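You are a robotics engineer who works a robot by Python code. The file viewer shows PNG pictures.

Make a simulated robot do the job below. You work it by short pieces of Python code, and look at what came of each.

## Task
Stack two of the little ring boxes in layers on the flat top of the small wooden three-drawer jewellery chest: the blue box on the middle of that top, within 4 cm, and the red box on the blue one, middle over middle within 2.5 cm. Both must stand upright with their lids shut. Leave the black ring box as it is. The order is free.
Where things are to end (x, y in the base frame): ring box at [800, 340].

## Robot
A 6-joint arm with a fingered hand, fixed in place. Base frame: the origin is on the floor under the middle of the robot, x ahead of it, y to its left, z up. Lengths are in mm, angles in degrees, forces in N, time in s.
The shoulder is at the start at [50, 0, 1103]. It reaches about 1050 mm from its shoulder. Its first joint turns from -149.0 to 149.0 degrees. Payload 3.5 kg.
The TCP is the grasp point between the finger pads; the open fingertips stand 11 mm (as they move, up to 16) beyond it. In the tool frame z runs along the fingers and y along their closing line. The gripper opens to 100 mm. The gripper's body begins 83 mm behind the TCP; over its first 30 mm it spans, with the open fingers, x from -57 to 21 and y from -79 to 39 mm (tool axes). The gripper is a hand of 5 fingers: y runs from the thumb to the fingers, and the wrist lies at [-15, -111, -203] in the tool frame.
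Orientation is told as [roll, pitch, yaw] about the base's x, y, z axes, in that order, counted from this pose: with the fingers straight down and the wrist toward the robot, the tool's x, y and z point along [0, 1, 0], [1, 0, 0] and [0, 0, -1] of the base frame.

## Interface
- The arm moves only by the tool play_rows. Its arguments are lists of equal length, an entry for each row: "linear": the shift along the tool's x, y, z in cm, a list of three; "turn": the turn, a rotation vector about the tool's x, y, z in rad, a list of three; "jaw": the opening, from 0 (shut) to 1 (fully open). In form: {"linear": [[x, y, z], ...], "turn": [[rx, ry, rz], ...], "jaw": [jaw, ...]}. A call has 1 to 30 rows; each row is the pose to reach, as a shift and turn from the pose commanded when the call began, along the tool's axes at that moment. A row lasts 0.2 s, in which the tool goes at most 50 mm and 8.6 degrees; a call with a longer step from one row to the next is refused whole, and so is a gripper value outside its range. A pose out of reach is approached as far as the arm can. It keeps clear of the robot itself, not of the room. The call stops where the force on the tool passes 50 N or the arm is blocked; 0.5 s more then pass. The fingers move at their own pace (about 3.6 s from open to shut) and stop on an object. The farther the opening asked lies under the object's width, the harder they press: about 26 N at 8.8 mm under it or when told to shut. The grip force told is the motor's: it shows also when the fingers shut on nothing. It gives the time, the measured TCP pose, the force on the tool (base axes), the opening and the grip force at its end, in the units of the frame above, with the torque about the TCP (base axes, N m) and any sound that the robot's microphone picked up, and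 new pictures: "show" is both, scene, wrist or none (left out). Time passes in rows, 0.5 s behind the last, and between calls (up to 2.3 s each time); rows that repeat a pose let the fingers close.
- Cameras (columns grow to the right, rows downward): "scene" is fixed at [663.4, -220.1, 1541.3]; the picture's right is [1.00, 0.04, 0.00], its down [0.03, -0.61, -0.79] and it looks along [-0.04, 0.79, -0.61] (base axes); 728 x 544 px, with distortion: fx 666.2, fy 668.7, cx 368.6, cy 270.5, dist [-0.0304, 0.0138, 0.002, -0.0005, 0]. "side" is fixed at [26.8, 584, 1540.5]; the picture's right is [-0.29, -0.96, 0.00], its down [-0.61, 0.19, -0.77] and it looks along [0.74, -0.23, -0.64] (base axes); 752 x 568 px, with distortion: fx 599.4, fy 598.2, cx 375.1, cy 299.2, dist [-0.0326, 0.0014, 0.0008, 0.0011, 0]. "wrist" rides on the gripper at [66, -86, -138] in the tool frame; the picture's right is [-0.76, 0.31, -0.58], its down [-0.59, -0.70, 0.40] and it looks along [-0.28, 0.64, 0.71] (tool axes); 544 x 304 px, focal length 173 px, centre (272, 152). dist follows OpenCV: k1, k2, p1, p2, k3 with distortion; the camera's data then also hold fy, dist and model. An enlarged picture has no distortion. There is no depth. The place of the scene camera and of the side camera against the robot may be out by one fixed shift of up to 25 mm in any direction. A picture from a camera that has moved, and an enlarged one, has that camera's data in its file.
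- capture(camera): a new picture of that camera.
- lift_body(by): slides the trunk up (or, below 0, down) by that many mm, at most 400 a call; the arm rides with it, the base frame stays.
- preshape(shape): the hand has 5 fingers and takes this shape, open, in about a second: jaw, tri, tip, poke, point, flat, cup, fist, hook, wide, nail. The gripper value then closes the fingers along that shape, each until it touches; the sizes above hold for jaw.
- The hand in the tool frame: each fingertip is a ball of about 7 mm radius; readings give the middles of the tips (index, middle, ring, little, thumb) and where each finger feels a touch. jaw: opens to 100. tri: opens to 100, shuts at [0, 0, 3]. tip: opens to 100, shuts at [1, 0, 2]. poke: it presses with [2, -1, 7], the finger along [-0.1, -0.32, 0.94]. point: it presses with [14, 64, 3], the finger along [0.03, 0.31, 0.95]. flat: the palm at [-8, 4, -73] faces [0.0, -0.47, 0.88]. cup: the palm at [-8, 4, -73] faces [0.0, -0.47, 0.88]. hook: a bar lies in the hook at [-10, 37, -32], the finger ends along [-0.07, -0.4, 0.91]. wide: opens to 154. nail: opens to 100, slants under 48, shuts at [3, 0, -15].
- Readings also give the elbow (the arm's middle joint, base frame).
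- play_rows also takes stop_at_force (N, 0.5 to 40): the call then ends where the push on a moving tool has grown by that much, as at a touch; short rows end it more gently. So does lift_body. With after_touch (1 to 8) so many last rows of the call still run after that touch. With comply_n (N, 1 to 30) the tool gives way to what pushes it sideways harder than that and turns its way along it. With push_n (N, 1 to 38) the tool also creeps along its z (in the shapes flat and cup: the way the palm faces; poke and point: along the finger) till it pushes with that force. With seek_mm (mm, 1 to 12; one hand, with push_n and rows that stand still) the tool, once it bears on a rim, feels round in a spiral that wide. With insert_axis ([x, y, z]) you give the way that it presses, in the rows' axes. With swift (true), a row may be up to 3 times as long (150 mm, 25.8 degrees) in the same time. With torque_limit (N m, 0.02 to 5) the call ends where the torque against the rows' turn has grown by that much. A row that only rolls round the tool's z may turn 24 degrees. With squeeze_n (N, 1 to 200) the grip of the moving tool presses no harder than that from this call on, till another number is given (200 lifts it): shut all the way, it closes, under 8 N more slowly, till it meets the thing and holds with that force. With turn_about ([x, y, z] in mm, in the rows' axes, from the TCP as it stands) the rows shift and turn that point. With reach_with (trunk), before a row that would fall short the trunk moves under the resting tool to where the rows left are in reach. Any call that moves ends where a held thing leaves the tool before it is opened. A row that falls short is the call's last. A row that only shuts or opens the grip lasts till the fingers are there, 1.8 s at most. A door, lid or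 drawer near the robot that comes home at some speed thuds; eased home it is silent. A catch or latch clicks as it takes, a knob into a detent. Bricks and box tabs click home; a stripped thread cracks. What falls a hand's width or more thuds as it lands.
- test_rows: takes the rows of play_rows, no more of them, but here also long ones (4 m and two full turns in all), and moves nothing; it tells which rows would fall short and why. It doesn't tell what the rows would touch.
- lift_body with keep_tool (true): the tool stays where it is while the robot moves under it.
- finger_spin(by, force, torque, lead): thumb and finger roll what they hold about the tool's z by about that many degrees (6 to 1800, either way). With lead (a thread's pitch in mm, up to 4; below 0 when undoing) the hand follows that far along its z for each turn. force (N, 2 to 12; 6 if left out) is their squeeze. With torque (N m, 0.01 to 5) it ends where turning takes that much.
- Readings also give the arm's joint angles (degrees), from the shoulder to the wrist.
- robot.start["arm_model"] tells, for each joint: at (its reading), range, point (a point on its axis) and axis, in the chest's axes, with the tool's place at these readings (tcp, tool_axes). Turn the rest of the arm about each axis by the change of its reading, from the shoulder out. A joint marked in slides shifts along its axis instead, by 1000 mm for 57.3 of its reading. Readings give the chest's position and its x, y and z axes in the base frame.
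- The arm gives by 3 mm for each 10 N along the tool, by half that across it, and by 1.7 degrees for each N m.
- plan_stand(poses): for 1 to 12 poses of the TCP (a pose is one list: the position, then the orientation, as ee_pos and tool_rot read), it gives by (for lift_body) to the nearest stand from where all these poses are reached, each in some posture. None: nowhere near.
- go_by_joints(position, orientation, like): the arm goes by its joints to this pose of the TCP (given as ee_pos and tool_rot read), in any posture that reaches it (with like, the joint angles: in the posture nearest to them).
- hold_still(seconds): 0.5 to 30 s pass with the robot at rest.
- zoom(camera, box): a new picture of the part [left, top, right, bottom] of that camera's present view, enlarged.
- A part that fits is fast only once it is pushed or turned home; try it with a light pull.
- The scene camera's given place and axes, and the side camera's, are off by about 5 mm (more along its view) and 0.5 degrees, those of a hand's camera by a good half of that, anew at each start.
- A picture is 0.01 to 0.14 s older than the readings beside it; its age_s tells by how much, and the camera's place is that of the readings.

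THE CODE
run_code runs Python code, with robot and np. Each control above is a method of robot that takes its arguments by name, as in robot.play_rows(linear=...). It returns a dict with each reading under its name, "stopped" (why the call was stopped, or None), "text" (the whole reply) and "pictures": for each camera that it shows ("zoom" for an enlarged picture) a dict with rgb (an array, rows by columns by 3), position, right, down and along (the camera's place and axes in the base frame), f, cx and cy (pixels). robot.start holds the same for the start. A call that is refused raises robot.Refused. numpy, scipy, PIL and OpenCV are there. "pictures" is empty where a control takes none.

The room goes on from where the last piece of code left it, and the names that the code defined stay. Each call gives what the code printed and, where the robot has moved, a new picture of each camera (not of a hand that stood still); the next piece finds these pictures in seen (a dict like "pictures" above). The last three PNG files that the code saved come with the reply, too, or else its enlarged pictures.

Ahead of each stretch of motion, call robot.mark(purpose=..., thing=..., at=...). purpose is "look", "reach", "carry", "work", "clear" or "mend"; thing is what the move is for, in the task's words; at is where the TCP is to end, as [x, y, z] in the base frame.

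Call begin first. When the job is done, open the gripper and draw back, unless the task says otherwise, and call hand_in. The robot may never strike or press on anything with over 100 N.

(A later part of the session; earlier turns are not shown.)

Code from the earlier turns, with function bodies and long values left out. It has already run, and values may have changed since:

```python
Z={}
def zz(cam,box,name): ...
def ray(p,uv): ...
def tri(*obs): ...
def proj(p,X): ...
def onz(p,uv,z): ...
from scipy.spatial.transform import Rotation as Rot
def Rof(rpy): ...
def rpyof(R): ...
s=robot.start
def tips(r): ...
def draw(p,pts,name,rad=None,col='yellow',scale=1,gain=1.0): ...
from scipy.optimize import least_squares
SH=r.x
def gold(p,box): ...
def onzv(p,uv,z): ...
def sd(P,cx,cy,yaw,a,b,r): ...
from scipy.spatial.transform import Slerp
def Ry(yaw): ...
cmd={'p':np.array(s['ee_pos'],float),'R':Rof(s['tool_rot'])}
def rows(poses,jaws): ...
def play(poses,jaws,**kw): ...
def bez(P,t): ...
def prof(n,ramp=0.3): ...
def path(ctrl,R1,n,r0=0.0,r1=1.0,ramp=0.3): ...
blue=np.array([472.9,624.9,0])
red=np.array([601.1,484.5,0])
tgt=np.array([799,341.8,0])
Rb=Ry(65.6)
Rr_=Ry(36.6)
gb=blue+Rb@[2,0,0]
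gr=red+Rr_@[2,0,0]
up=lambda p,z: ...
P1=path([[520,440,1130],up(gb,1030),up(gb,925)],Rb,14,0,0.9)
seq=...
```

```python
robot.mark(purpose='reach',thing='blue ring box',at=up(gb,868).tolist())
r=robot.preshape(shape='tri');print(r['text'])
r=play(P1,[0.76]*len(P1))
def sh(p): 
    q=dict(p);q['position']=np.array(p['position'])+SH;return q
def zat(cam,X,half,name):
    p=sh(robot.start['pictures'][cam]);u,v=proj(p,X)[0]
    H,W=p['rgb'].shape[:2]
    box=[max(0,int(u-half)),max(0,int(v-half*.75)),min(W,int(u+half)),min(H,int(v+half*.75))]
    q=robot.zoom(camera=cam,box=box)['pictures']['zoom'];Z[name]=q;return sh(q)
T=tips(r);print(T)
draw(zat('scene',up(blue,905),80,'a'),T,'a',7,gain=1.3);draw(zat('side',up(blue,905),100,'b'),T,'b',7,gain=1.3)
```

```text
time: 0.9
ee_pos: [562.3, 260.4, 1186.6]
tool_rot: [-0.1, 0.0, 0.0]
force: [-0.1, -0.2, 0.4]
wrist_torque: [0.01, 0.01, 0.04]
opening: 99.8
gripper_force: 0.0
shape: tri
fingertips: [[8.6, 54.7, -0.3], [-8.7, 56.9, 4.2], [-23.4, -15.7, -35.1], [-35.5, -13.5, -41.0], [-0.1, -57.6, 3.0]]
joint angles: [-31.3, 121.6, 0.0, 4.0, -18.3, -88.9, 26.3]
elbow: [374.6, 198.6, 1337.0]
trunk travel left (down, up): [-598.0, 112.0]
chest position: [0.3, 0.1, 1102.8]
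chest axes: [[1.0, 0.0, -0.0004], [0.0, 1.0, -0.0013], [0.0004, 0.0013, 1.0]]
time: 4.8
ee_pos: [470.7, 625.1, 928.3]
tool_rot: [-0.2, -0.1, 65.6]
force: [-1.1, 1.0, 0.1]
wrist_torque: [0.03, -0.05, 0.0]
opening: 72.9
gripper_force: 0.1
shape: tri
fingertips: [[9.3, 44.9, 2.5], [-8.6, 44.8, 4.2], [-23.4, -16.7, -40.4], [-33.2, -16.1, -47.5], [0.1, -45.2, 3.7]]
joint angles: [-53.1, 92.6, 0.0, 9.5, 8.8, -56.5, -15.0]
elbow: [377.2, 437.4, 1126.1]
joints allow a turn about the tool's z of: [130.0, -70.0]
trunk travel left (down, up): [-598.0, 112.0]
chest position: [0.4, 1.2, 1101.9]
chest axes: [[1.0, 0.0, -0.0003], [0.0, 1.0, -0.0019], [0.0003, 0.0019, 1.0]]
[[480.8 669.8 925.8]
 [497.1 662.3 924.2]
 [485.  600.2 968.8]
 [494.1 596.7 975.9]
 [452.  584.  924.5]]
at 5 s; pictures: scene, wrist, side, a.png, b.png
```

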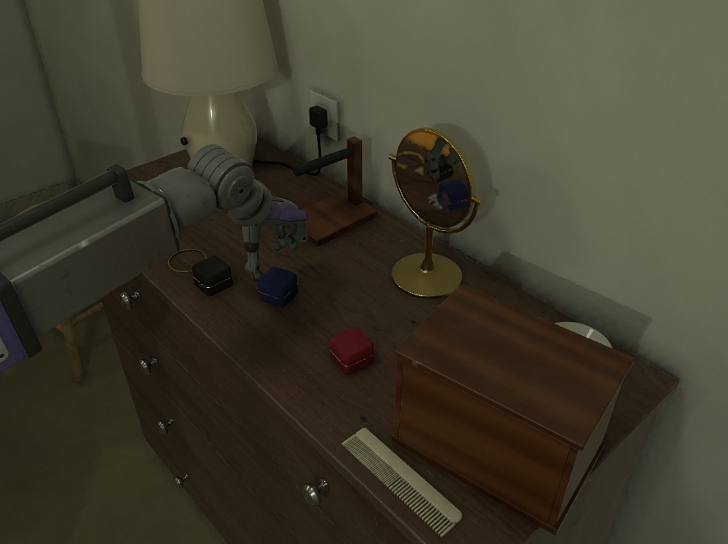

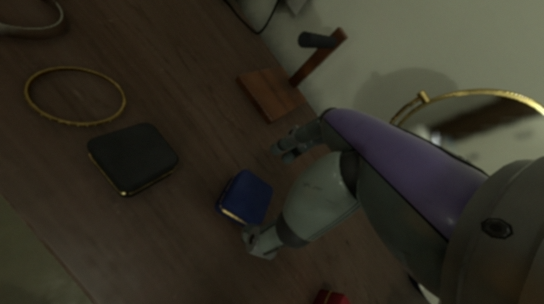

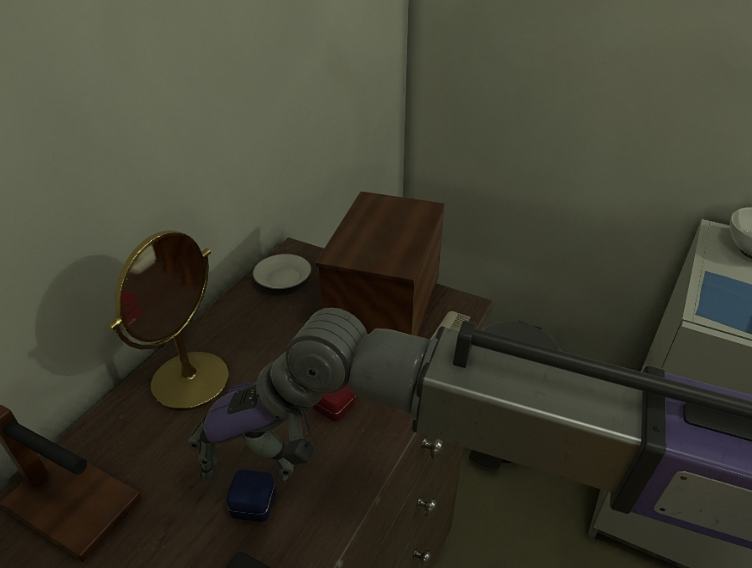

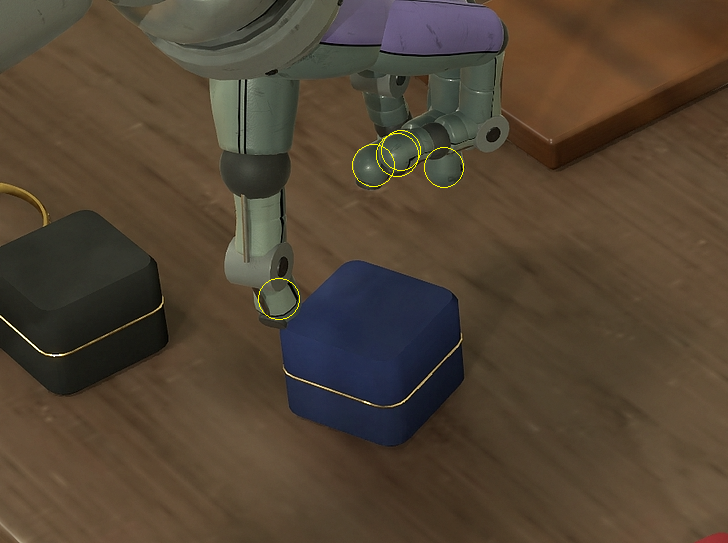

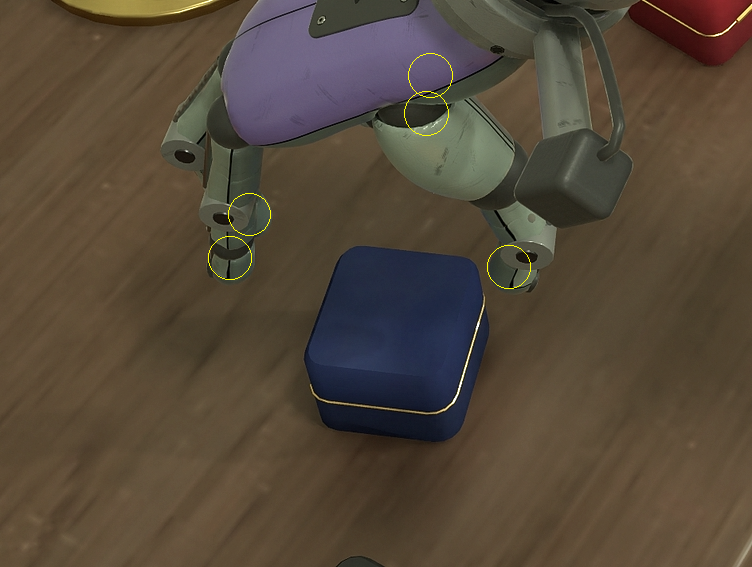

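```python
def outline(c,yaw,z,a=50,r=9):
    out=[]
    for k in range(4):
        cc=(a/2-r)*np.sqrt(2)*np.array([np.cos(np.radians(yaw+45+90*k)),np.sin(np.radians(yaw+45+90*k))])
        for t in (0,45,90): out.append([*(np.array(c[:2])+cc+r*np.array([np.cos(np.radians(yaw+90*k+t)),np.sin(np.radians(yaw+90*k+t))])),z])
    return np.array(out)
q=robot.zoom(camera='wrist',box=[160,130,340,260]);print(q['text'],q.keys());p=q['pictures']['zoom'];print(p['position'], np.array(r['ee_pos'])+Rof(r['tool_rot'])@[66,-86.3,-137.8])
draw(p,np.vstack([outline(blue,65.6,870),outline(blue,65.6,888,46,7),T]),'c',scale=2,gain=1.5)
print(robot.test_rows(linear=[[0,0,0]],turn=[[0,0,0]],jaw=[0.76])['text'])
```

```text
2.34 times; it has an f, cx and cy of its own dict_keys(['stopped', 'text', '2.34 times; it has an f, cx and cy of its own', 'pictures'])
[ 372.   574.5 1064.8] [ 374.4  573.8 1065.7]
every row is in reach
fingertips at the last pose, as now bent (base frame): [[481.0, 669.0, 924.0], [497.0, 662.0, 923.0], [485.0, 601.0, 968.0], [494.0, 596.0, 975.0], [451.0, 583.0, 924.0]]
at 5 s; pictures: scene, wrist, side, c.png
```

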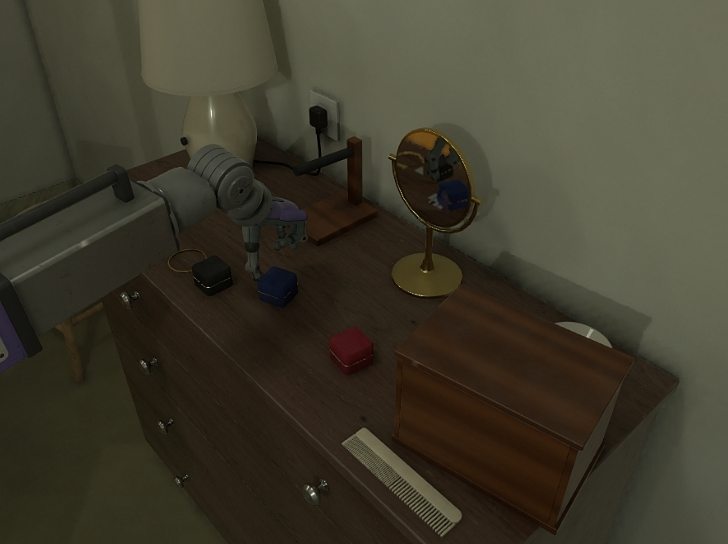

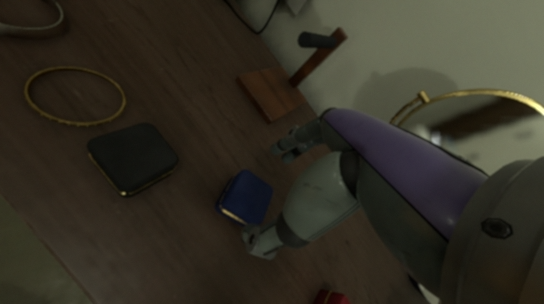

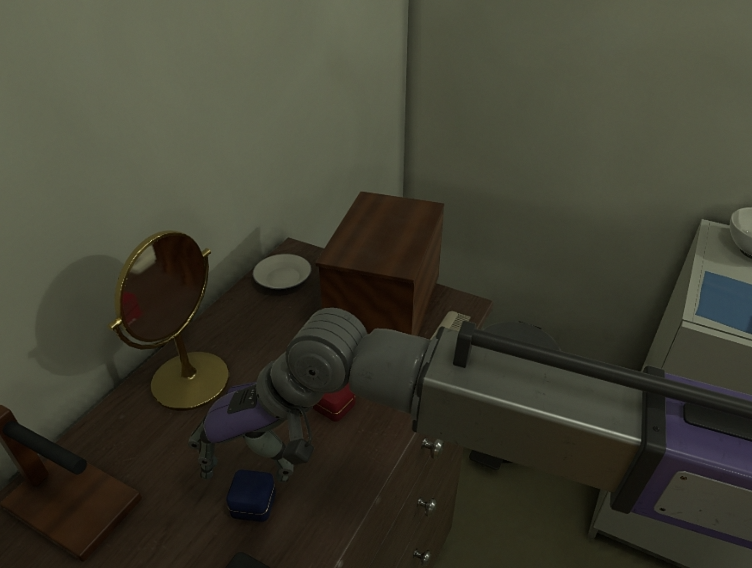

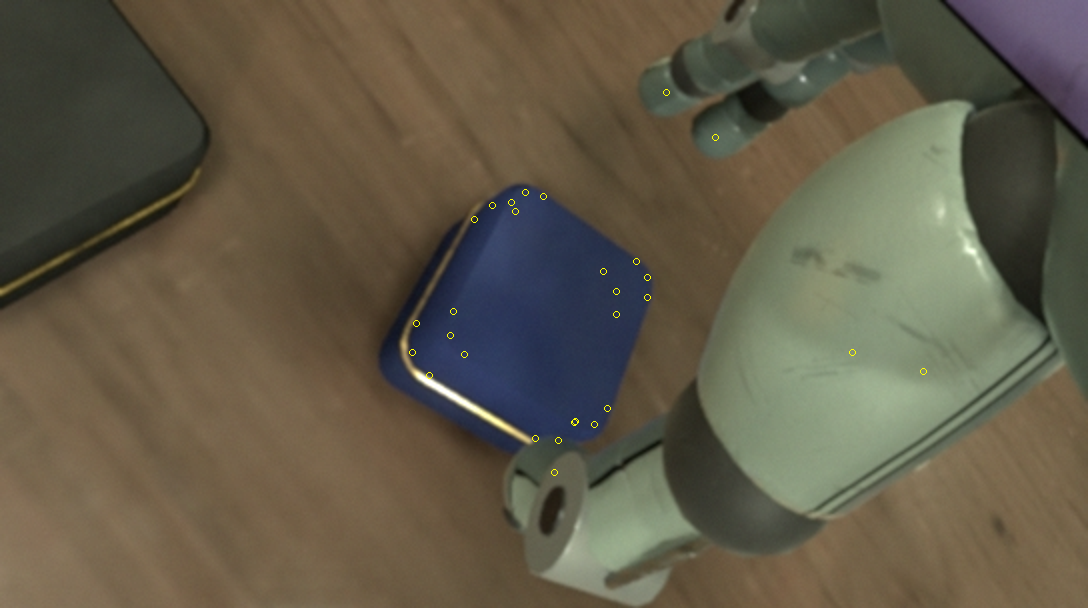

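```python
gb=blue+Rb@[0.5,0,0]
robot.mark(purpose='reach',thing='blue ring box',at=up(gb,866).tolist())
P=path([up(gb,900),up(gb,866)],Rb,5,ramp=0.4)
r=play(P+[P[-1]]*3,[0.76]*5+[0]*3,squeeze_n=9)
T=tips(r);print(T)
draw(zat('scene',up(blue,880),60,'a'),T,'a',7,gain=1.3);draw(zat('side',up(blue,880),70,'b'),T,'b',7,gain=1.3)
```

```text
len 59 max step 16.3 0.0
time: 8.8
ee_pos: [473.3, 623.6, 870.1]
tool_rot: [-0.2, -0.1, 65.6]
force: [-0.6, 0.5, -0.5]
mean force: [0.21, 0.08, 0.23]
wrist_torque: [0.03, -0.03, 0.01]
opening: 44.4
gripper_force: 9.2
shape: tri
fingertips: [[8.7, 26.6, 4.3], [-8.9, 26.9, 3.9], [-23.3, -19.6, -50.7], [-31.4, -18.1, -59.7], [-0.2, -32.6, 3.8]]
touch: [[8.6, 22.0, 2.9], [-9.0, 22.2, 5.1], -, -, [-0.1, -27.9, 3.3]]
joint angles: [-53.0, 87.4, 0.0, 9.5, 9.5, -51.4, -16.1]
elbow: [376.5, 436.2, 1078.9]
joints allow a turn about the tool's z of: [130.0, -100.0]
trunk travel left (down, up): [-598.0, 112.0]
chest position: [0.5, 1.3, 1101.9]
chest axes: [[1.0, 0.0, -0.0004], [0.0, 1.0, -0.002], [0.0004, 0.002, 1.0]]
[[476.4 651.4 865.8]
 [492.5 644.4 866.3]
 [486.2 596.1 920.8]
 [494.2 594.1 929.9]
 [460.  593.8 866.2]]
at 9 s; pictures: scene, wrist, side, a.png, b.png
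```

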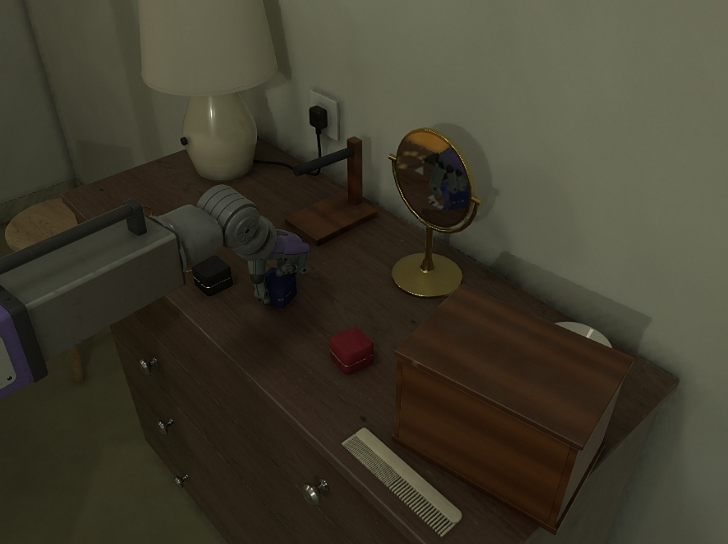

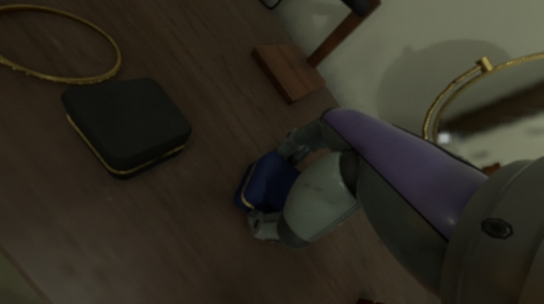

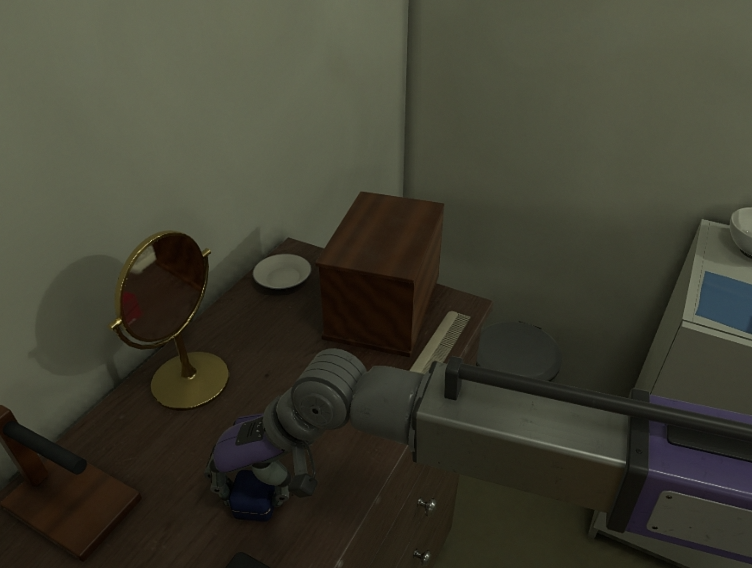

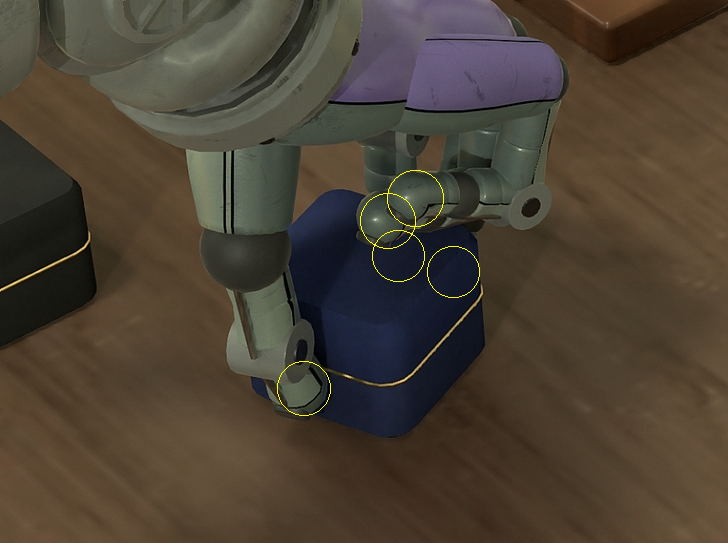

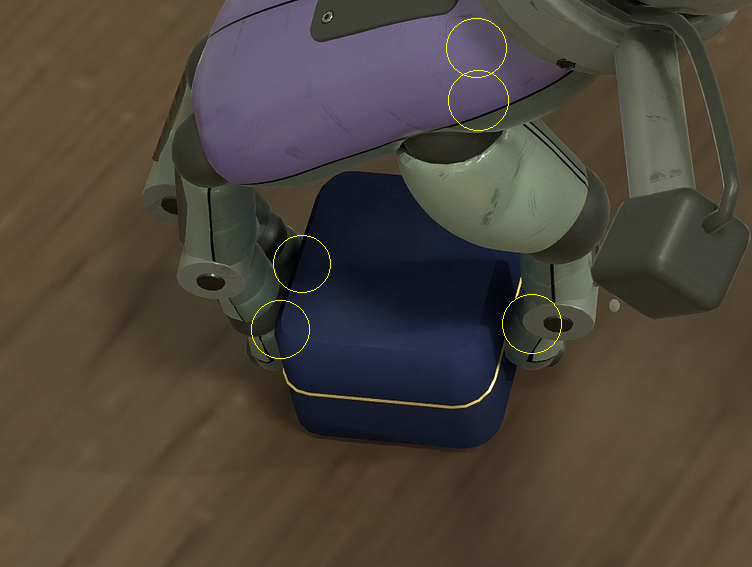

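```python
Rt=Ry(56.6)
pb=tgt-Rt@[0.5,-2.9,0]
def chest_clear(P,below=22):
    return [(round(float(sd(p[None],798.3,342.8,56.6,153,227,1)[0])),round(p[2]-below-1010)) for p,R in P]
P=path([up(gb,1030),[580,530,1130],up(pb,1125),up(pb,1041)],Rt,18,0.15,0.85)
print(chest_clear(P))
t=robot.test_rows(**rows(P,[0]*len(P)))['text'];print(t)
assert t.startswith('every row')
assert all(d>70 or h>8 for d,h in chest_clear(P))
robot.mark(purpose='carry',thing='blue ring box',at=up(pb,1029).tolist())
r=play(P,[0]*len(P))
T=tips(r);print(T)
draw(zat('scene',up(tgt,1030),80,'a'),outline(tgt,56.6,1010),'a',gain=1.3);draw(zat('side',up(tgt,1030),70,'b'),outline(tgt,56.6,1010),'b',gain=1.3)
```

```text
len 579 max step 41.0 0.9
[(314, -160), (313, -143), (308, -116), (298, -83), (278, -48), (252, -17), (220, 8), (184, 28), (146, 43), (107, 55), (67, 62), (27, 65), (-14, 64), (-53, 58), (-71, 47), (-73, 30), (-74, 15), (-74, 9)]
every row is in reach
fingertips at the last pose, as now bent (base frame): [[807.0, 369.0, 1038.0], [823.0, 360.0, 1038.0], [809.0, 313.0, 1093.0], [817.0, 310.0, 1102.0], [782.0, 315.0, 1039.0]]
time: 13.4
ee_pos: [801.6, 342.4, 1042.3]
tool_rot: [0.1, 0.0, 57.0]
force: [0.0, 0.1, -1.4]
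wrist_torque: [-0.01, 0.02, 0.02]
opening: 44.6
gripper_force: 8.8
shape: tri
fingertips: [[8.7, 26.6, 4.3], [-9.9, 27.8, 2.3], [-23.2, -20.1, -55.0], [-32.0, -17.2, -63.6], [-1.9, -33.0, 3.0]]
touch: [[7.4, 22.7, 3.4], [-10.3, 22.1, 3.0], -, -, [0.8, -27.9, 2.7]]
joint angles: [-18.8, 101.0, 0.0, 15.7, 23.2, -71.7, -39.6]
elbow: [658.5, 209.4, 1229.7]
joints allow a turn about the tool's z of: [110.0, -30.0]
trunk travel left (down, up): [-598.0, 112.0]
chest position: [0.9, 1.0, 1102.4]
chest axes: [[1.0, 0.0, -0.0011], [0.0, 1.0, -0.0013], [0.0011, 0.0013, 1.0]]
[[ 808.8  369.5 1038. ]
 [ 825.   360.3 1040. ]
 [ 810.2  312.9 1097.3]
 [ 819.2  310.5 1105.8]
 [ 785.2  313.7 1039.3]]
at 13 s; pictures: scene, wrist, side, a.png, b.png
```

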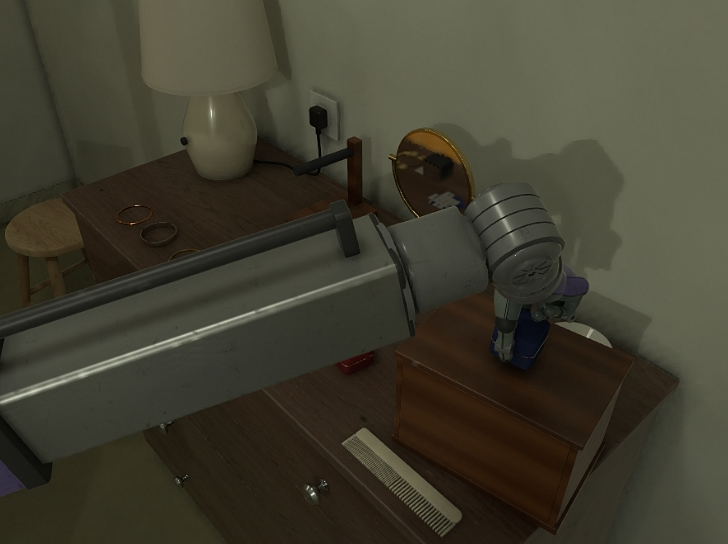

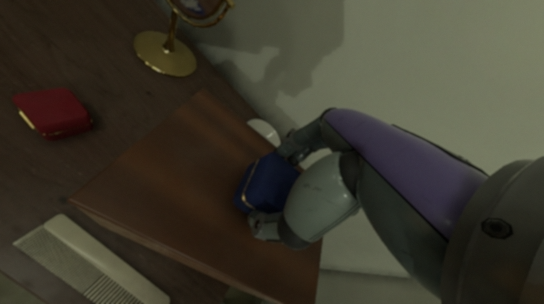

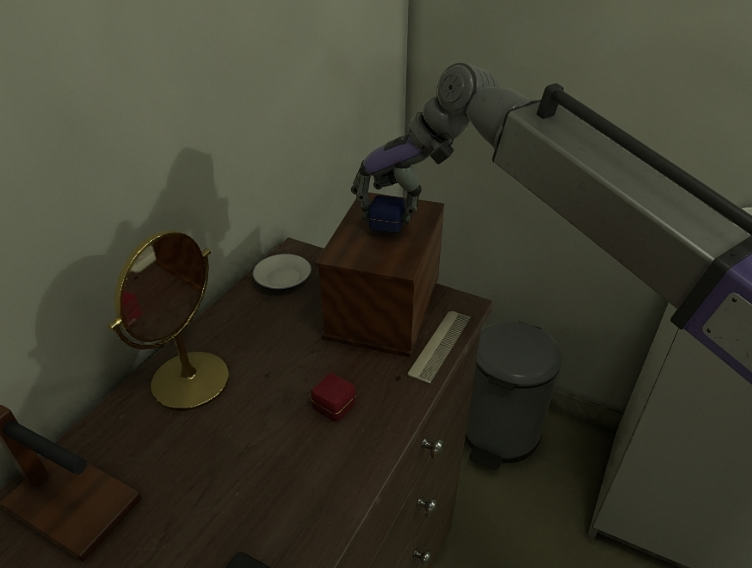

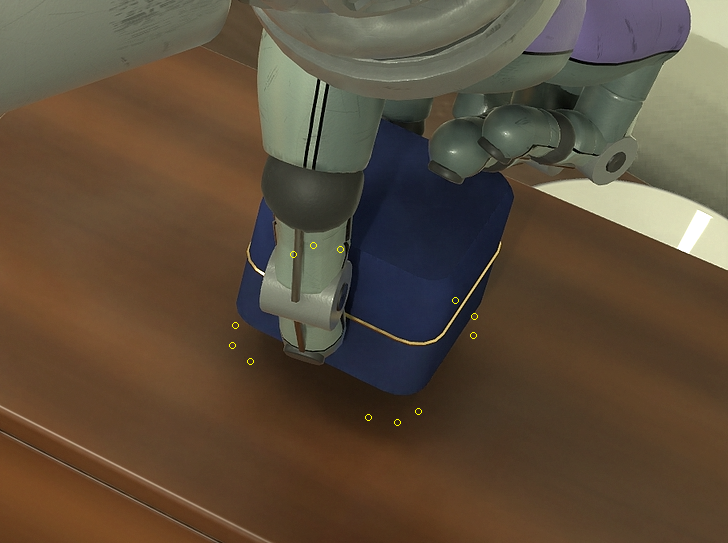

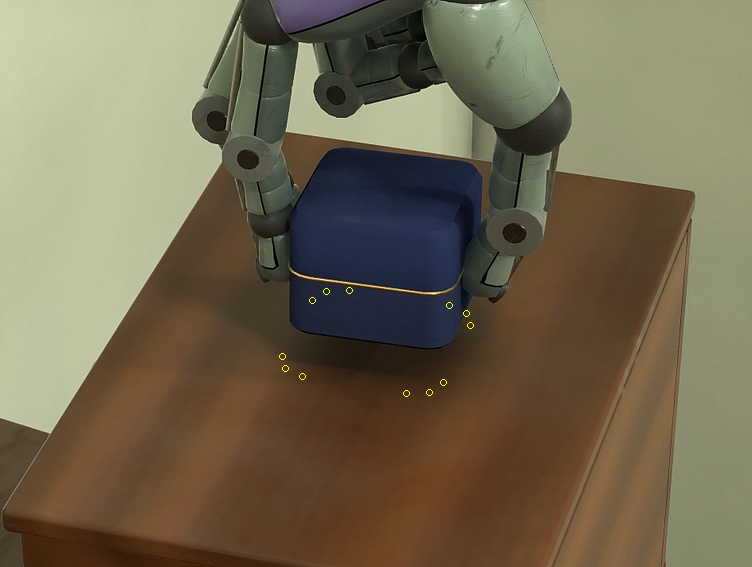

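```python
robot.mark(purpose='carry',thing='blue ring box',at=up(pb,1029).tolist())
p0=cmd['p'].copy()
dz=[3.5,7,9.5,11.5,13,14.5,16,17.5,19]
r=play([(p0-[0,0,d],Rt) for d in dz],[0]*len(dz),stop_at_force=2.5)
draw(zat('scene',up(tgt,1030),80,'a'),outline(tgt,56.6,1010),'a',gain=1.3);draw(zat('side',up(tgt,1030),70,'b'),outline(tgt,56.6,1010),'b',gain=1.3)
```

```text
time: 15.2
ee_pos: [799.1, 341.9, 1031.4]
tool_rot: [0.1, 0.0, 57.0]
force: [0.2, 0.2, 1.8]
wrist_torque: [-0.04, -0.01, 0.0]
opening: 44.7
gripper_force: 9.2
shape: tri
fingertips: [[8.7, 26.6, 4.3], [-9.9, 27.8, 2.3], [-23.2, -20.1, -55.0], [-32.0, -17.2, -63.6], [0.2, -32.4, 3.7]]
touch: [[9.2, 21.4, 3.6], [-8.7, 22.3, 2.9], -, -, [0.2, -27.4, 3.7]]
joint angles: [-18.9, 100.1, 0.0, 15.6, 23.2, -70.8, -39.9]
elbow: [658.5, 208.9, 1219.2]
joints allow a turn about the tool's z of: [110.0, -30.0]
trunk travel left (down, up): [-598.0, 112.0]
chest position: [0.6, 1.0, 1102.4]
chest axes: [[1.0, 0.0, -0.0008], [0.0, 1.0, -0.0013], [0.0008, 0.0013, 1.0]]
stopped in row 7: the force on the tool changed by as much as was asked; the commanded pose now lies on the row's line, as far along as the tool got
at 15 s; pictures: scene, wrist, side, a.png, b.png
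```

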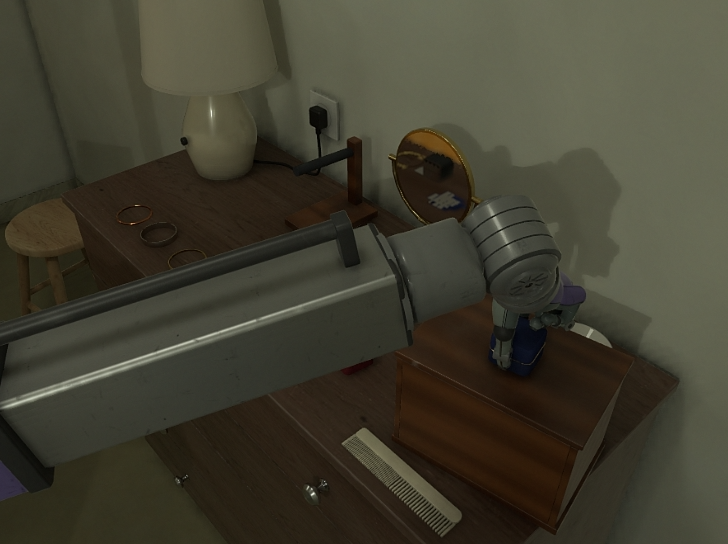

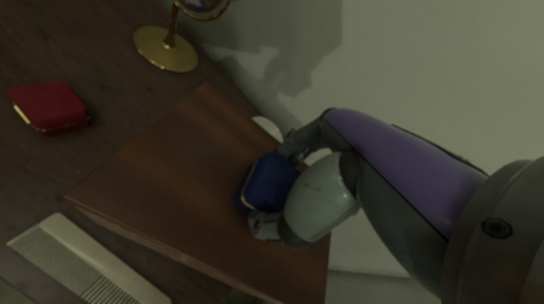

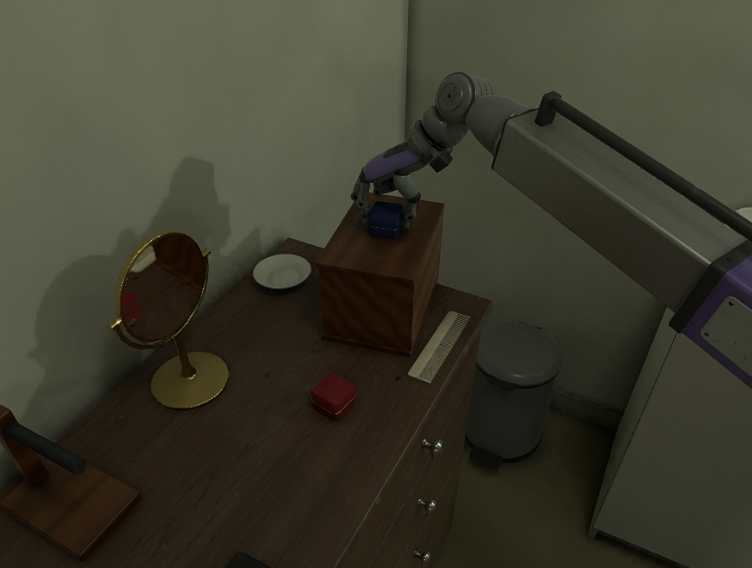

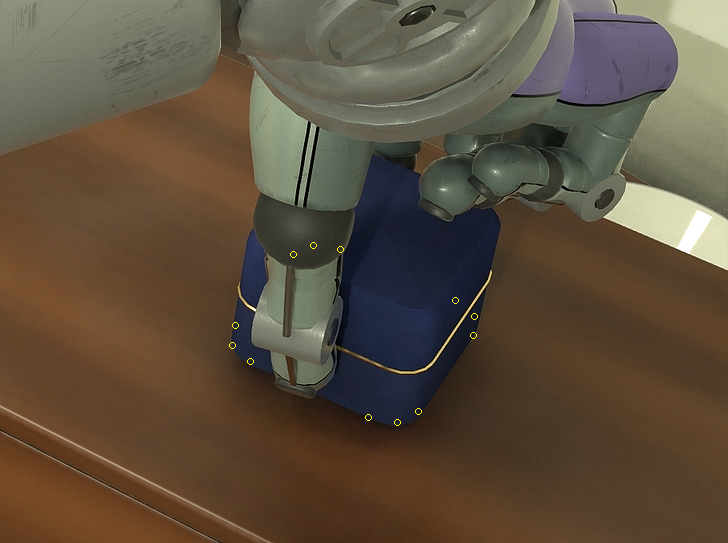

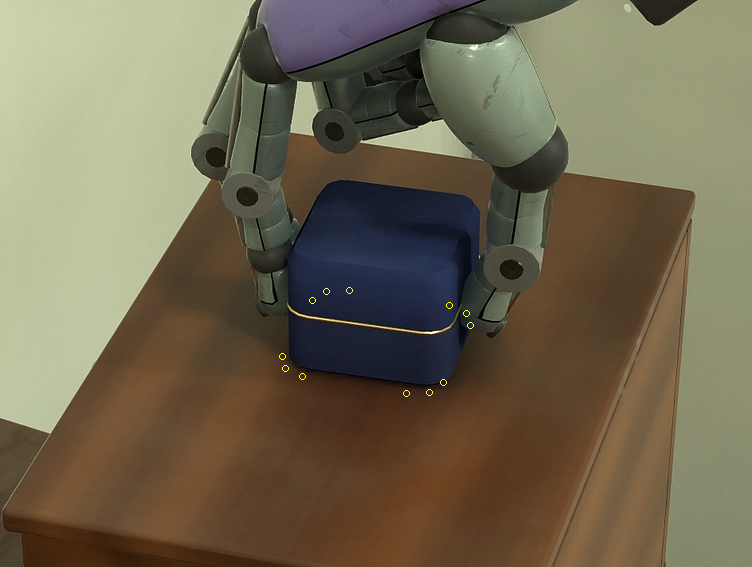

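```python
cmd['p'],cmd['R']=up(pb,1030.5),Rt
robot.mark(purpose='clear',thing='blue ring box',at=up(pb,1080).tolist())
P=[(cmd['p'].copy(),Rt)]+path([up(pb,1080)],Rt,4,ramp=0.4)
r=play(P,[0.76]*len(P))
assert not r['stopped'] and r['opening']>65
gr=red.copy()
P=path([[700,415,1100],up(gr,1115),up(gr,1020),up(gr,915)],Rr_,12,0.1,0.85)
hand=np.array([[9,52,11],[-9,52,11],[0,-55,11],[-58,40,-30],[-45,-25,-35],[-58,39,-83]])
for p,R in P:
    H=p+hand@R.T
    d=np.maximum(sd(H,798.3,342.8,56.6,153,227,1),H[:,2]-1011).min()
    d2=np.maximum(sd(H,798,341,56.6,50,50,9),H[:,2]-1050).min()
    print(p,round(d),round(d2));assert d>25 and d2>12
t=robot.test_rows(**rows(P,[0.76]*len(P)))['text'];assert t.startswith('every row')
robot.mark(purpose='reach',thing='red ring box',at=up(gr,867).tolist())
r=play(P,[0.76]*len(P))
T=tips(r);print(T)
draw(zat('scene',up(red,895),80,'a'),T,'a',7,gain=1.3);draw(zat('side',up(tgt,1030),45,'b'),outline(tgt,56.6,1030),'b',gain=1.3)
p=robot.zoom(camera='wrist',box=[160,130,340,260])['pictures']['zoom']
draw(p,np.vstack([outline(red,36.6,870),outline(red,36.6,888,46,7),T]),'c',scale=2,gain=1.5)
```

```text
len 50 max step 16.8 0.0
time: 17.9
ee_pos: [799.2, 343.2, 1080.6]
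tool_rot: [0.1, 0.0, 57.0]
force: [-0.3, 0.3, -0.1]
wrist_torque: [0.0, -0.02, 0.0]
opening: 76.3
gripper_force: 0.3
shape: tri
fingertips: [[9.2, 44.7, 2.5], [-9.3, 44.9, 3.4], [-23.3, -17.3, -40.7], [-33.7, -15.4, -50.2], [-0.6, -45.5, 3.3]]
joint angles: [-18.9, 103.8, 0.0, 16.2, 22.8, -74.2, -38.4]
elbow: [657.3, 205.4, 1259.7]
joints allow a turn about the tool's z of: [110.0, -30.0]
trunk travel left (down, up): [-598.0, 112.0]
chest position: [0.9, 1.0, 1102.4]
chest axes: [[1.0, 0.0, -0.0011], [0.0, 1.0, -0.0013], [0.0011, 0.0013, 1.0]]
len 374 max step 39.7 2.8
[ 794.1  348.8 1081.4] 59 26
[ 774.5  362.6 1085. ] 63 28
[ 745.9  382.7 1089.5] 68 48
[ 713.5  405.5 1092.3] 70 72
[ 681.1  428.3 1090.5] 69 71
[ 649.7  450.3 1080.5] 58 97
[ 623.9  468.5 1056.9] 76 126
[ 609.   479.  1021.9] 53 143
[602.9 483.2 983. ] 59 149
[601.3 484.4 947.8] 61 151
[601.1 484.5 923.6] 61 151
[601.1 484.5 915. ] 61 151
time: 20.8
ee_pos: [599.9, 484.0, 915.5]
tool_rot: [0.1, 0.1, 36.7]
force: [-0.8, -0.7, -0.3]
wrist_torque: [0.02, 0.01, -0.02]
opening: 76.4
gripper_force: 0.0
shape: tri
fingertips: [[9.2, 44.7, 2.5], [-9.3, 44.9, 3.4], [-23.3, -17.3, -40.7], [-33.7, -15.4, -50.2], [-0.6, -45.5, 3.3]]
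joint angles: [-40.7, 91.6, 0.0, 8.0, -2.8, -54.7, 4.9]
elbow: [444.0, 340.4, 1116.6]
joints allow a turn about the tool's z of: [120.0, -130.0]
trunk travel left (down, up): [-598.0, 112.0]
chest position: [1.2, 2.9, 1103.9]
chest axes: [[1.0, 0.0, -0.0006], [0.0, 1.0, -0.0017], [0.0006, 0.0017, 1.0]]
[[630.2 518.1 912.9]
 [641.4 503.4 912. ]
 [600.1 455.  956.2]
 [607.8 447.8 965.7]
 [563.8 456.3 912.3]]
at 21 s; pictures: scene, wrist, side, a.png, b.png, c.png
```

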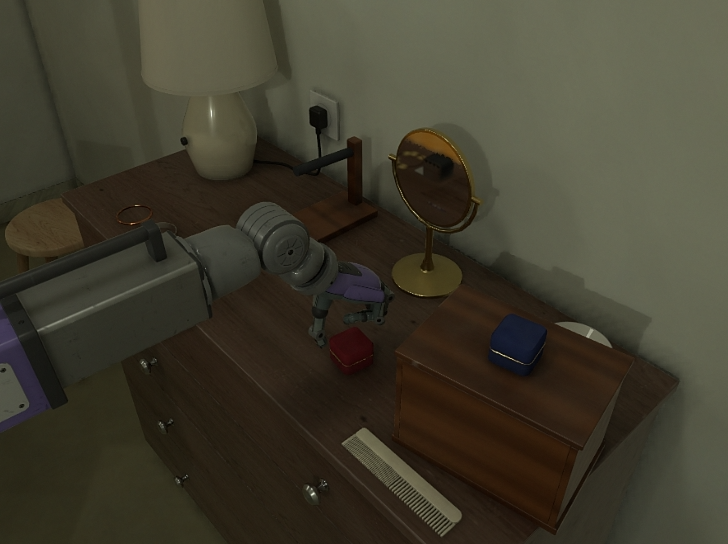

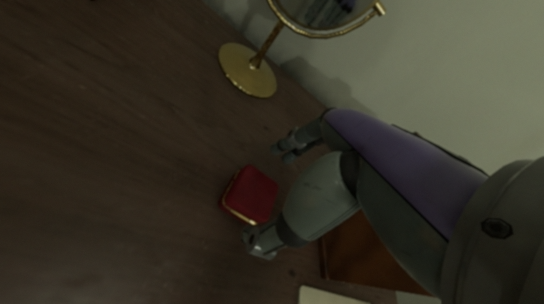

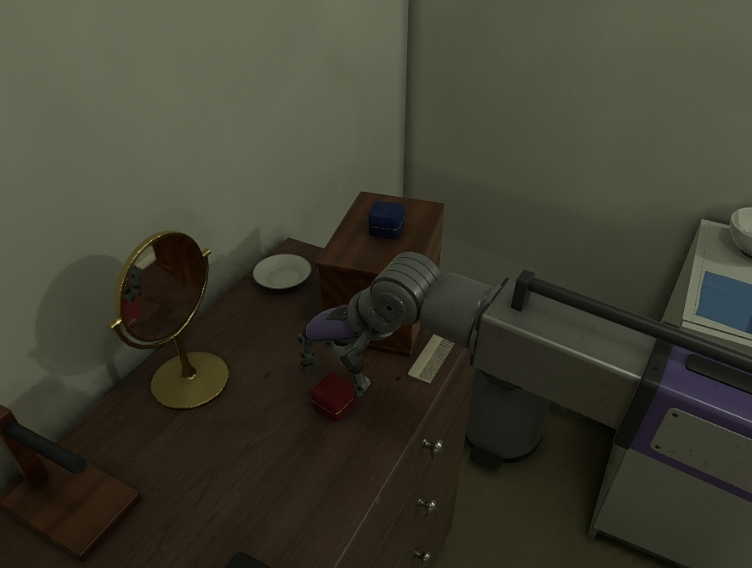

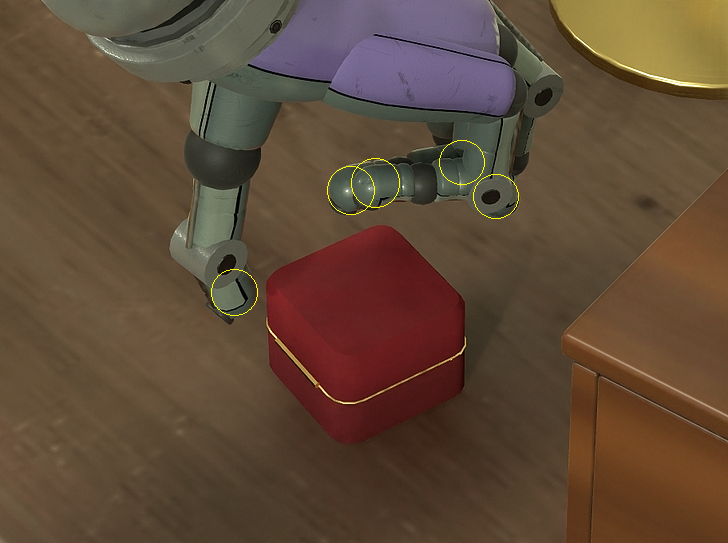

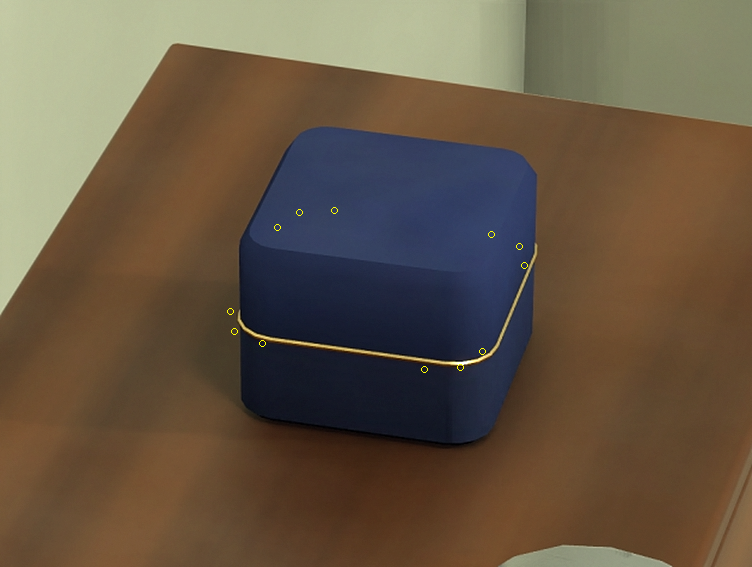

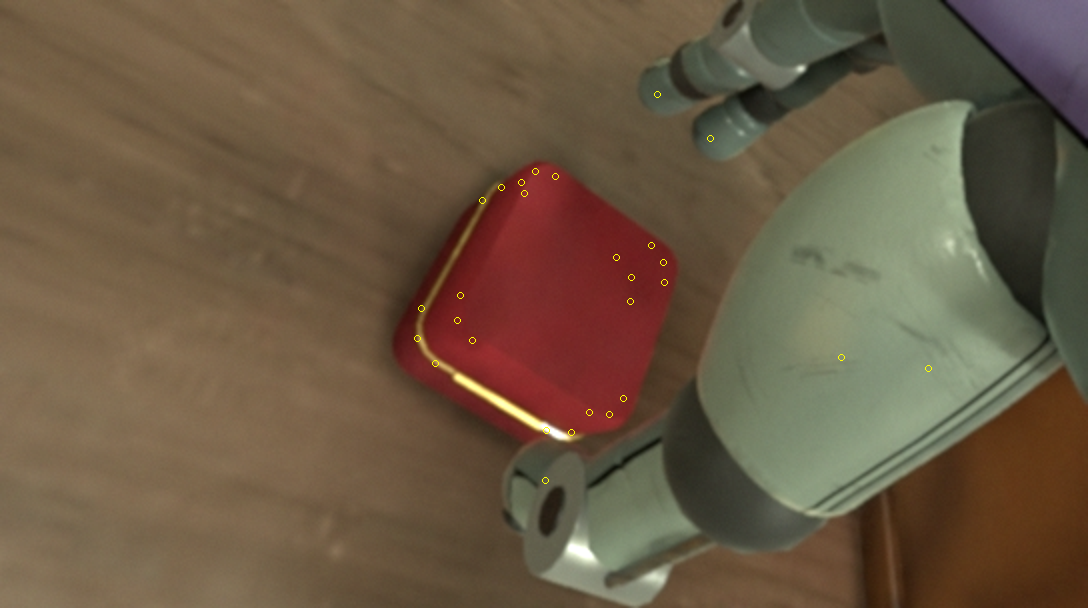

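```python
def fitband(c,yaw,z,half=45):
    zat('scene',up(c,z),half*1.3,'f1');zat('side',up(c,z),half,'f2')
    G=[]
    for n in ('f1','f2'):
        a=np.asarray(Z[n]['rgb']).astype(int)
        m=(a[...,0]>125)&(a[...,1]>105)&(a[...,0]-a[...,2]>50)&(a[...,0]>a[...,1])
        v,u=np.nonzero(m);g=np.stack([u,v],1)+0.0
        g=g[np.abs(sd(onzv(Z[n],g,z),c[0],c[1],yaw,50.4,50.4,9))<8][::3];G.append(g)
    def f(x): return np.concatenate([sd(onzv(Z[n],g,x[3]),x[0],x[1],x[2],50.4,50.4,9) for n,g in zip(('f1','f2'),G)])
    q=least_squares(f,[c[0],c[1],yaw,z],loss='soft_l1',f_scale=.4)
    print('band',q.x,'rms',np.sqrt(np.mean(q.fun**2)).round(2),[len(g) for g in G]);return q.x
B=fitband(tgt,56.6,1030)
gr=red+Rr_@[0,2.5,0]
robot.mark(purpose='reach',thing='red ring box',at=up(gr,867.5).tolist())
P=path([up(gr,895),up(gr,867.5)],Rr_,4,ramp=0.4)
r=play(P+[P[-1]]*3,[0.76]*4+[0]*3,squeeze_n=9)
T=tips(r);print(T)
draw(zat('scene',up(red,880),60,'a'),T,'a',7,gain=1.3);draw(zat('side',up(red,880),60,'b'),T,'b',7,gain=1.3)
```

```text
band [ 798.9  339.2   57.9 1030.9] rms 0.46 [251, 266]
len 48 max step 16.1 0.0
time: 25.0
ee_pos: [601.7, 483.9, 869.5]
tool_rot: [0.1, 0.1, 36.7]
force: [-0.8, -0.3, 0.0]
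mean force: [0.17, 0.11, 0.04]
wrist_torque: [-0.01, 0.01, -0.01]
opening: 42.1
gripper_force: 8.9
shape: tri
fingertips: [[9.3, 26.9, 4.0], [-8.1, 26.9, 4.4], [-23.5, -20.0, -53.6], [-32.1, -16.8, -62.6], [0.9, -34.1, 2.5]]
touch: [[9.7, 22.1, 4.0], [-8.2, 22.0, 4.1], -, -, [0.2, -27.9, 3.0]]
joint angles: [-40.6, 87.4, 0.0, 8.1, -2.9, -50.6, 5.0]
elbow: [444.7, 340.1, 1081.7]
joints allow a turn about the tool's z of: [120.0, -130.0]
trunk travel left (down, up): [-598.0, 112.0]
chest position: [1.2, 2.9, 1103.9]
chest axes: [[1.0, 0.0, -0.0006], [0.0, 1.0, -0.0017], [0.0006, 0.0017, 1.0]]
[[617.7 507.4 865.5]
 [628.1 493.5 865. ]
 [599.8 453.1 923.1]
 [607.6 448.1 932.1]
 [573.8 464.2 867.1]]
at 25 s; pictures: scene, wrist, side, a.png, b.png
```

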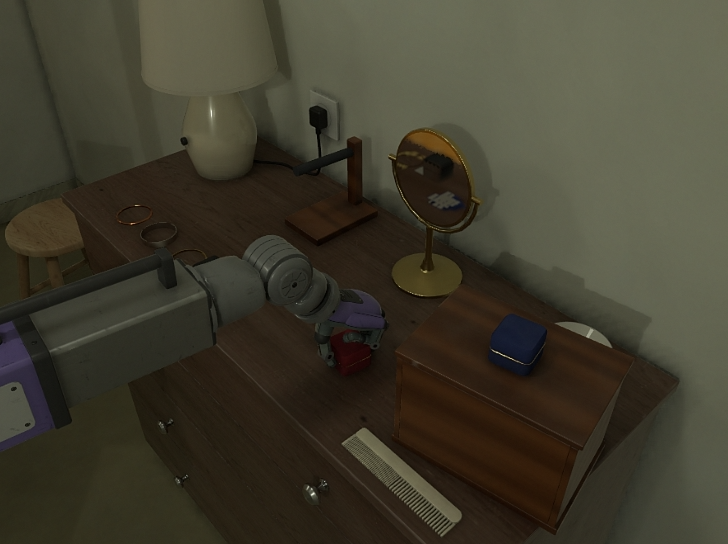

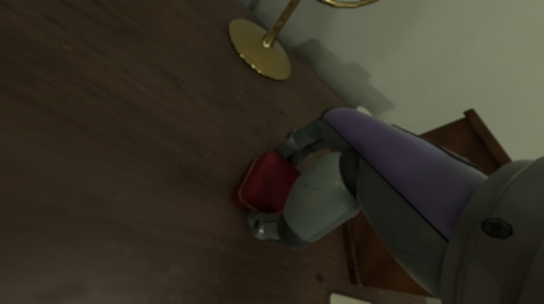

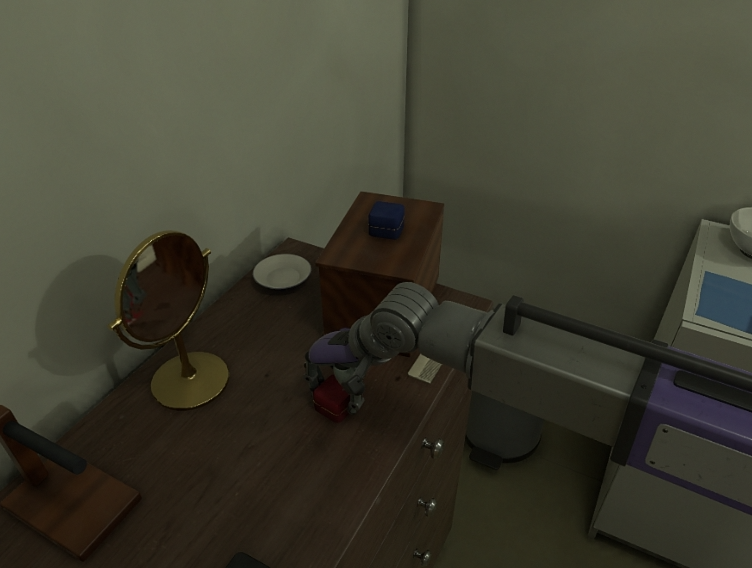

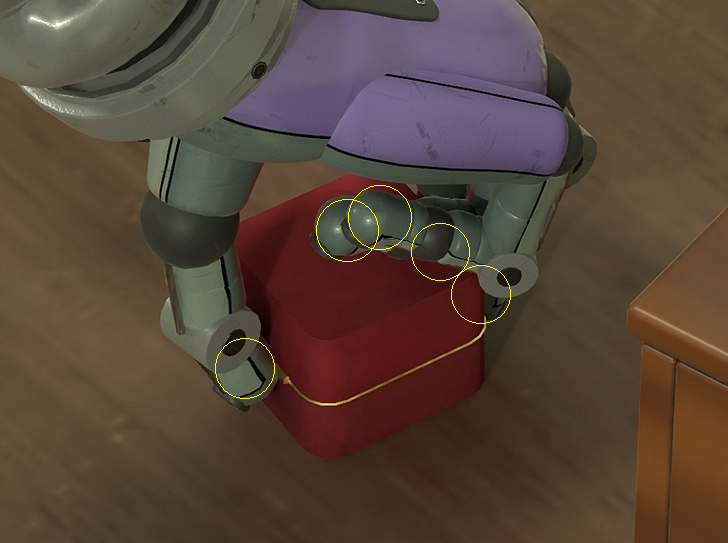

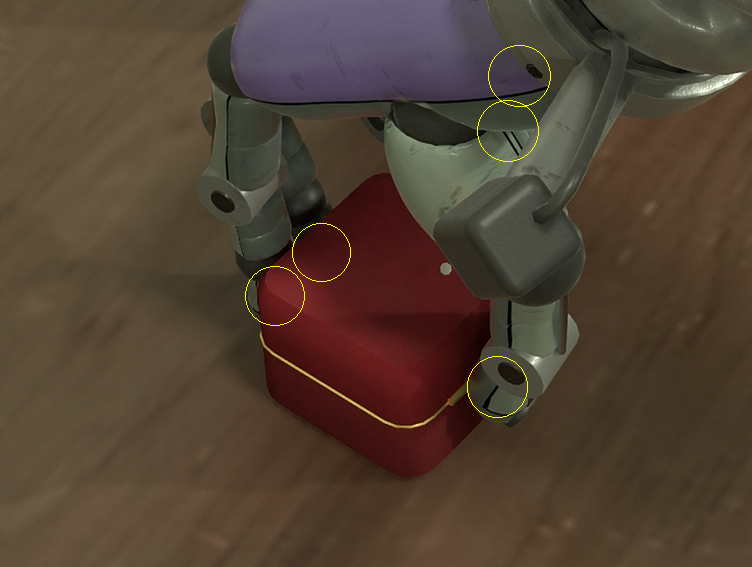

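```python
P=path([up(gr,1030),up(gr,1150),[730,393,1140],up(pb,1140),up(pb,1081)],Rt,16,0.25,0.88)
held=np.array([[25,22,21],[-25,22,21],[25,-28,21],[-25,-28,21],[-58,40,-30],[-45,-25,-35],[-58,39,-83]])
for p,R in P:
    H=p+held@R.T
    d=np.maximum(sd(H,798.3,342.8,56.6,153,227,1),H[:,2]-1011).min()
    d2=np.maximum(sd(H,799,339,57,50,50,1),H[:,2]-1049.5).min()
    print(p,round(d),round(d2));assert d>25 and d2>8
t=robot.test_rows(**rows(P,[0]*len(P)))['text'];assert t.startswith('every row'),t
robot.mark(purpose='carry',thing='red ring box',at=up(pb,1069).tolist())
r=play(P,[0]*len(P))
draw(zat('scene',up(tgt,1060),90,'a'),outline(B,B[2],1049),'a',gain=1.3);draw(zat('side',up(tgt,1060),70,'b'),outline(B,B[2],1049),'b',gain=1.3)
Rd=fitband(B,57,1082)
```

```text
len 458 max step 36.5 2.5
[603.1 486.  873.5] 60 151
[603.1 486.  890.7] 60 151
[603.4 485.8 917.3] 60 151
[604.6 484.9 950.6] 58 150
[607.7 482.6 986.7] 55 146
[ 614.1  478.  1022.3] 48 139
[ 625.3  469.8 1056. ] 71 126
[ 642.8  457.1 1085.4] 53 106
[ 666.2  440.1 1107.5] 75 88
[ 693.6  420.4 1121.4] 89 80
[ 722.7  399.5 1127.7] 96 57
[ 752.3  378.4 1126.9] 95 56
[ 778.4  359.8 1118.7] 87 48
[ 795.6  347.7 1102.8] 71 32
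[ 800.7  344.2 1086.9] 55 16
[ 801.   343.9 1081. ] 49 10
time: 29.3
ee_pos: [800.1, 344.2, 1080.9]
tool_rot: [-0.1, -0.1, 56.5]
force: [0.0, 0.3, -1.1]
wrist_torque: [0.01, 0.01, -0.02]
opening: 42.1
gripper_force: 8.9
shape: tri
fingertips: [[9.3, 26.9, 4.0], [-8.1, 26.9, 4.4], [-23.0, -18.4, -54.9], [-32.3, -17.8, -62.8], [-0.7, -33.4, 2.9]]
touch: [[8.8, 21.6, 3.8], [-8.9, 21.4, 3.6], -, -, [0.4, -28.0, 3.3]]
joint angles: [-19.0, 103.9, 0.0, 16.1, 22.4, -74.0, -37.9]
elbow: [657.7, 207.7, 1261.4]
joints allow a turn about the tool's z of: [110.0, -30.0]
trunk travel left (down, up): [-598.0, 112.0]
chest position: [1.3, 1.3, 1102.4]
chest axes: [[1.0, 0.0, -0.0011], [0.0, 1.0, -0.0013], [0.0011, 0.0013, 1.0]]
band [ 796.8  341.    55.9 1081.1] rms 0.33 [245, 207]
at 29 s; pictures: scene, wrist, side, a.png, b.png
```

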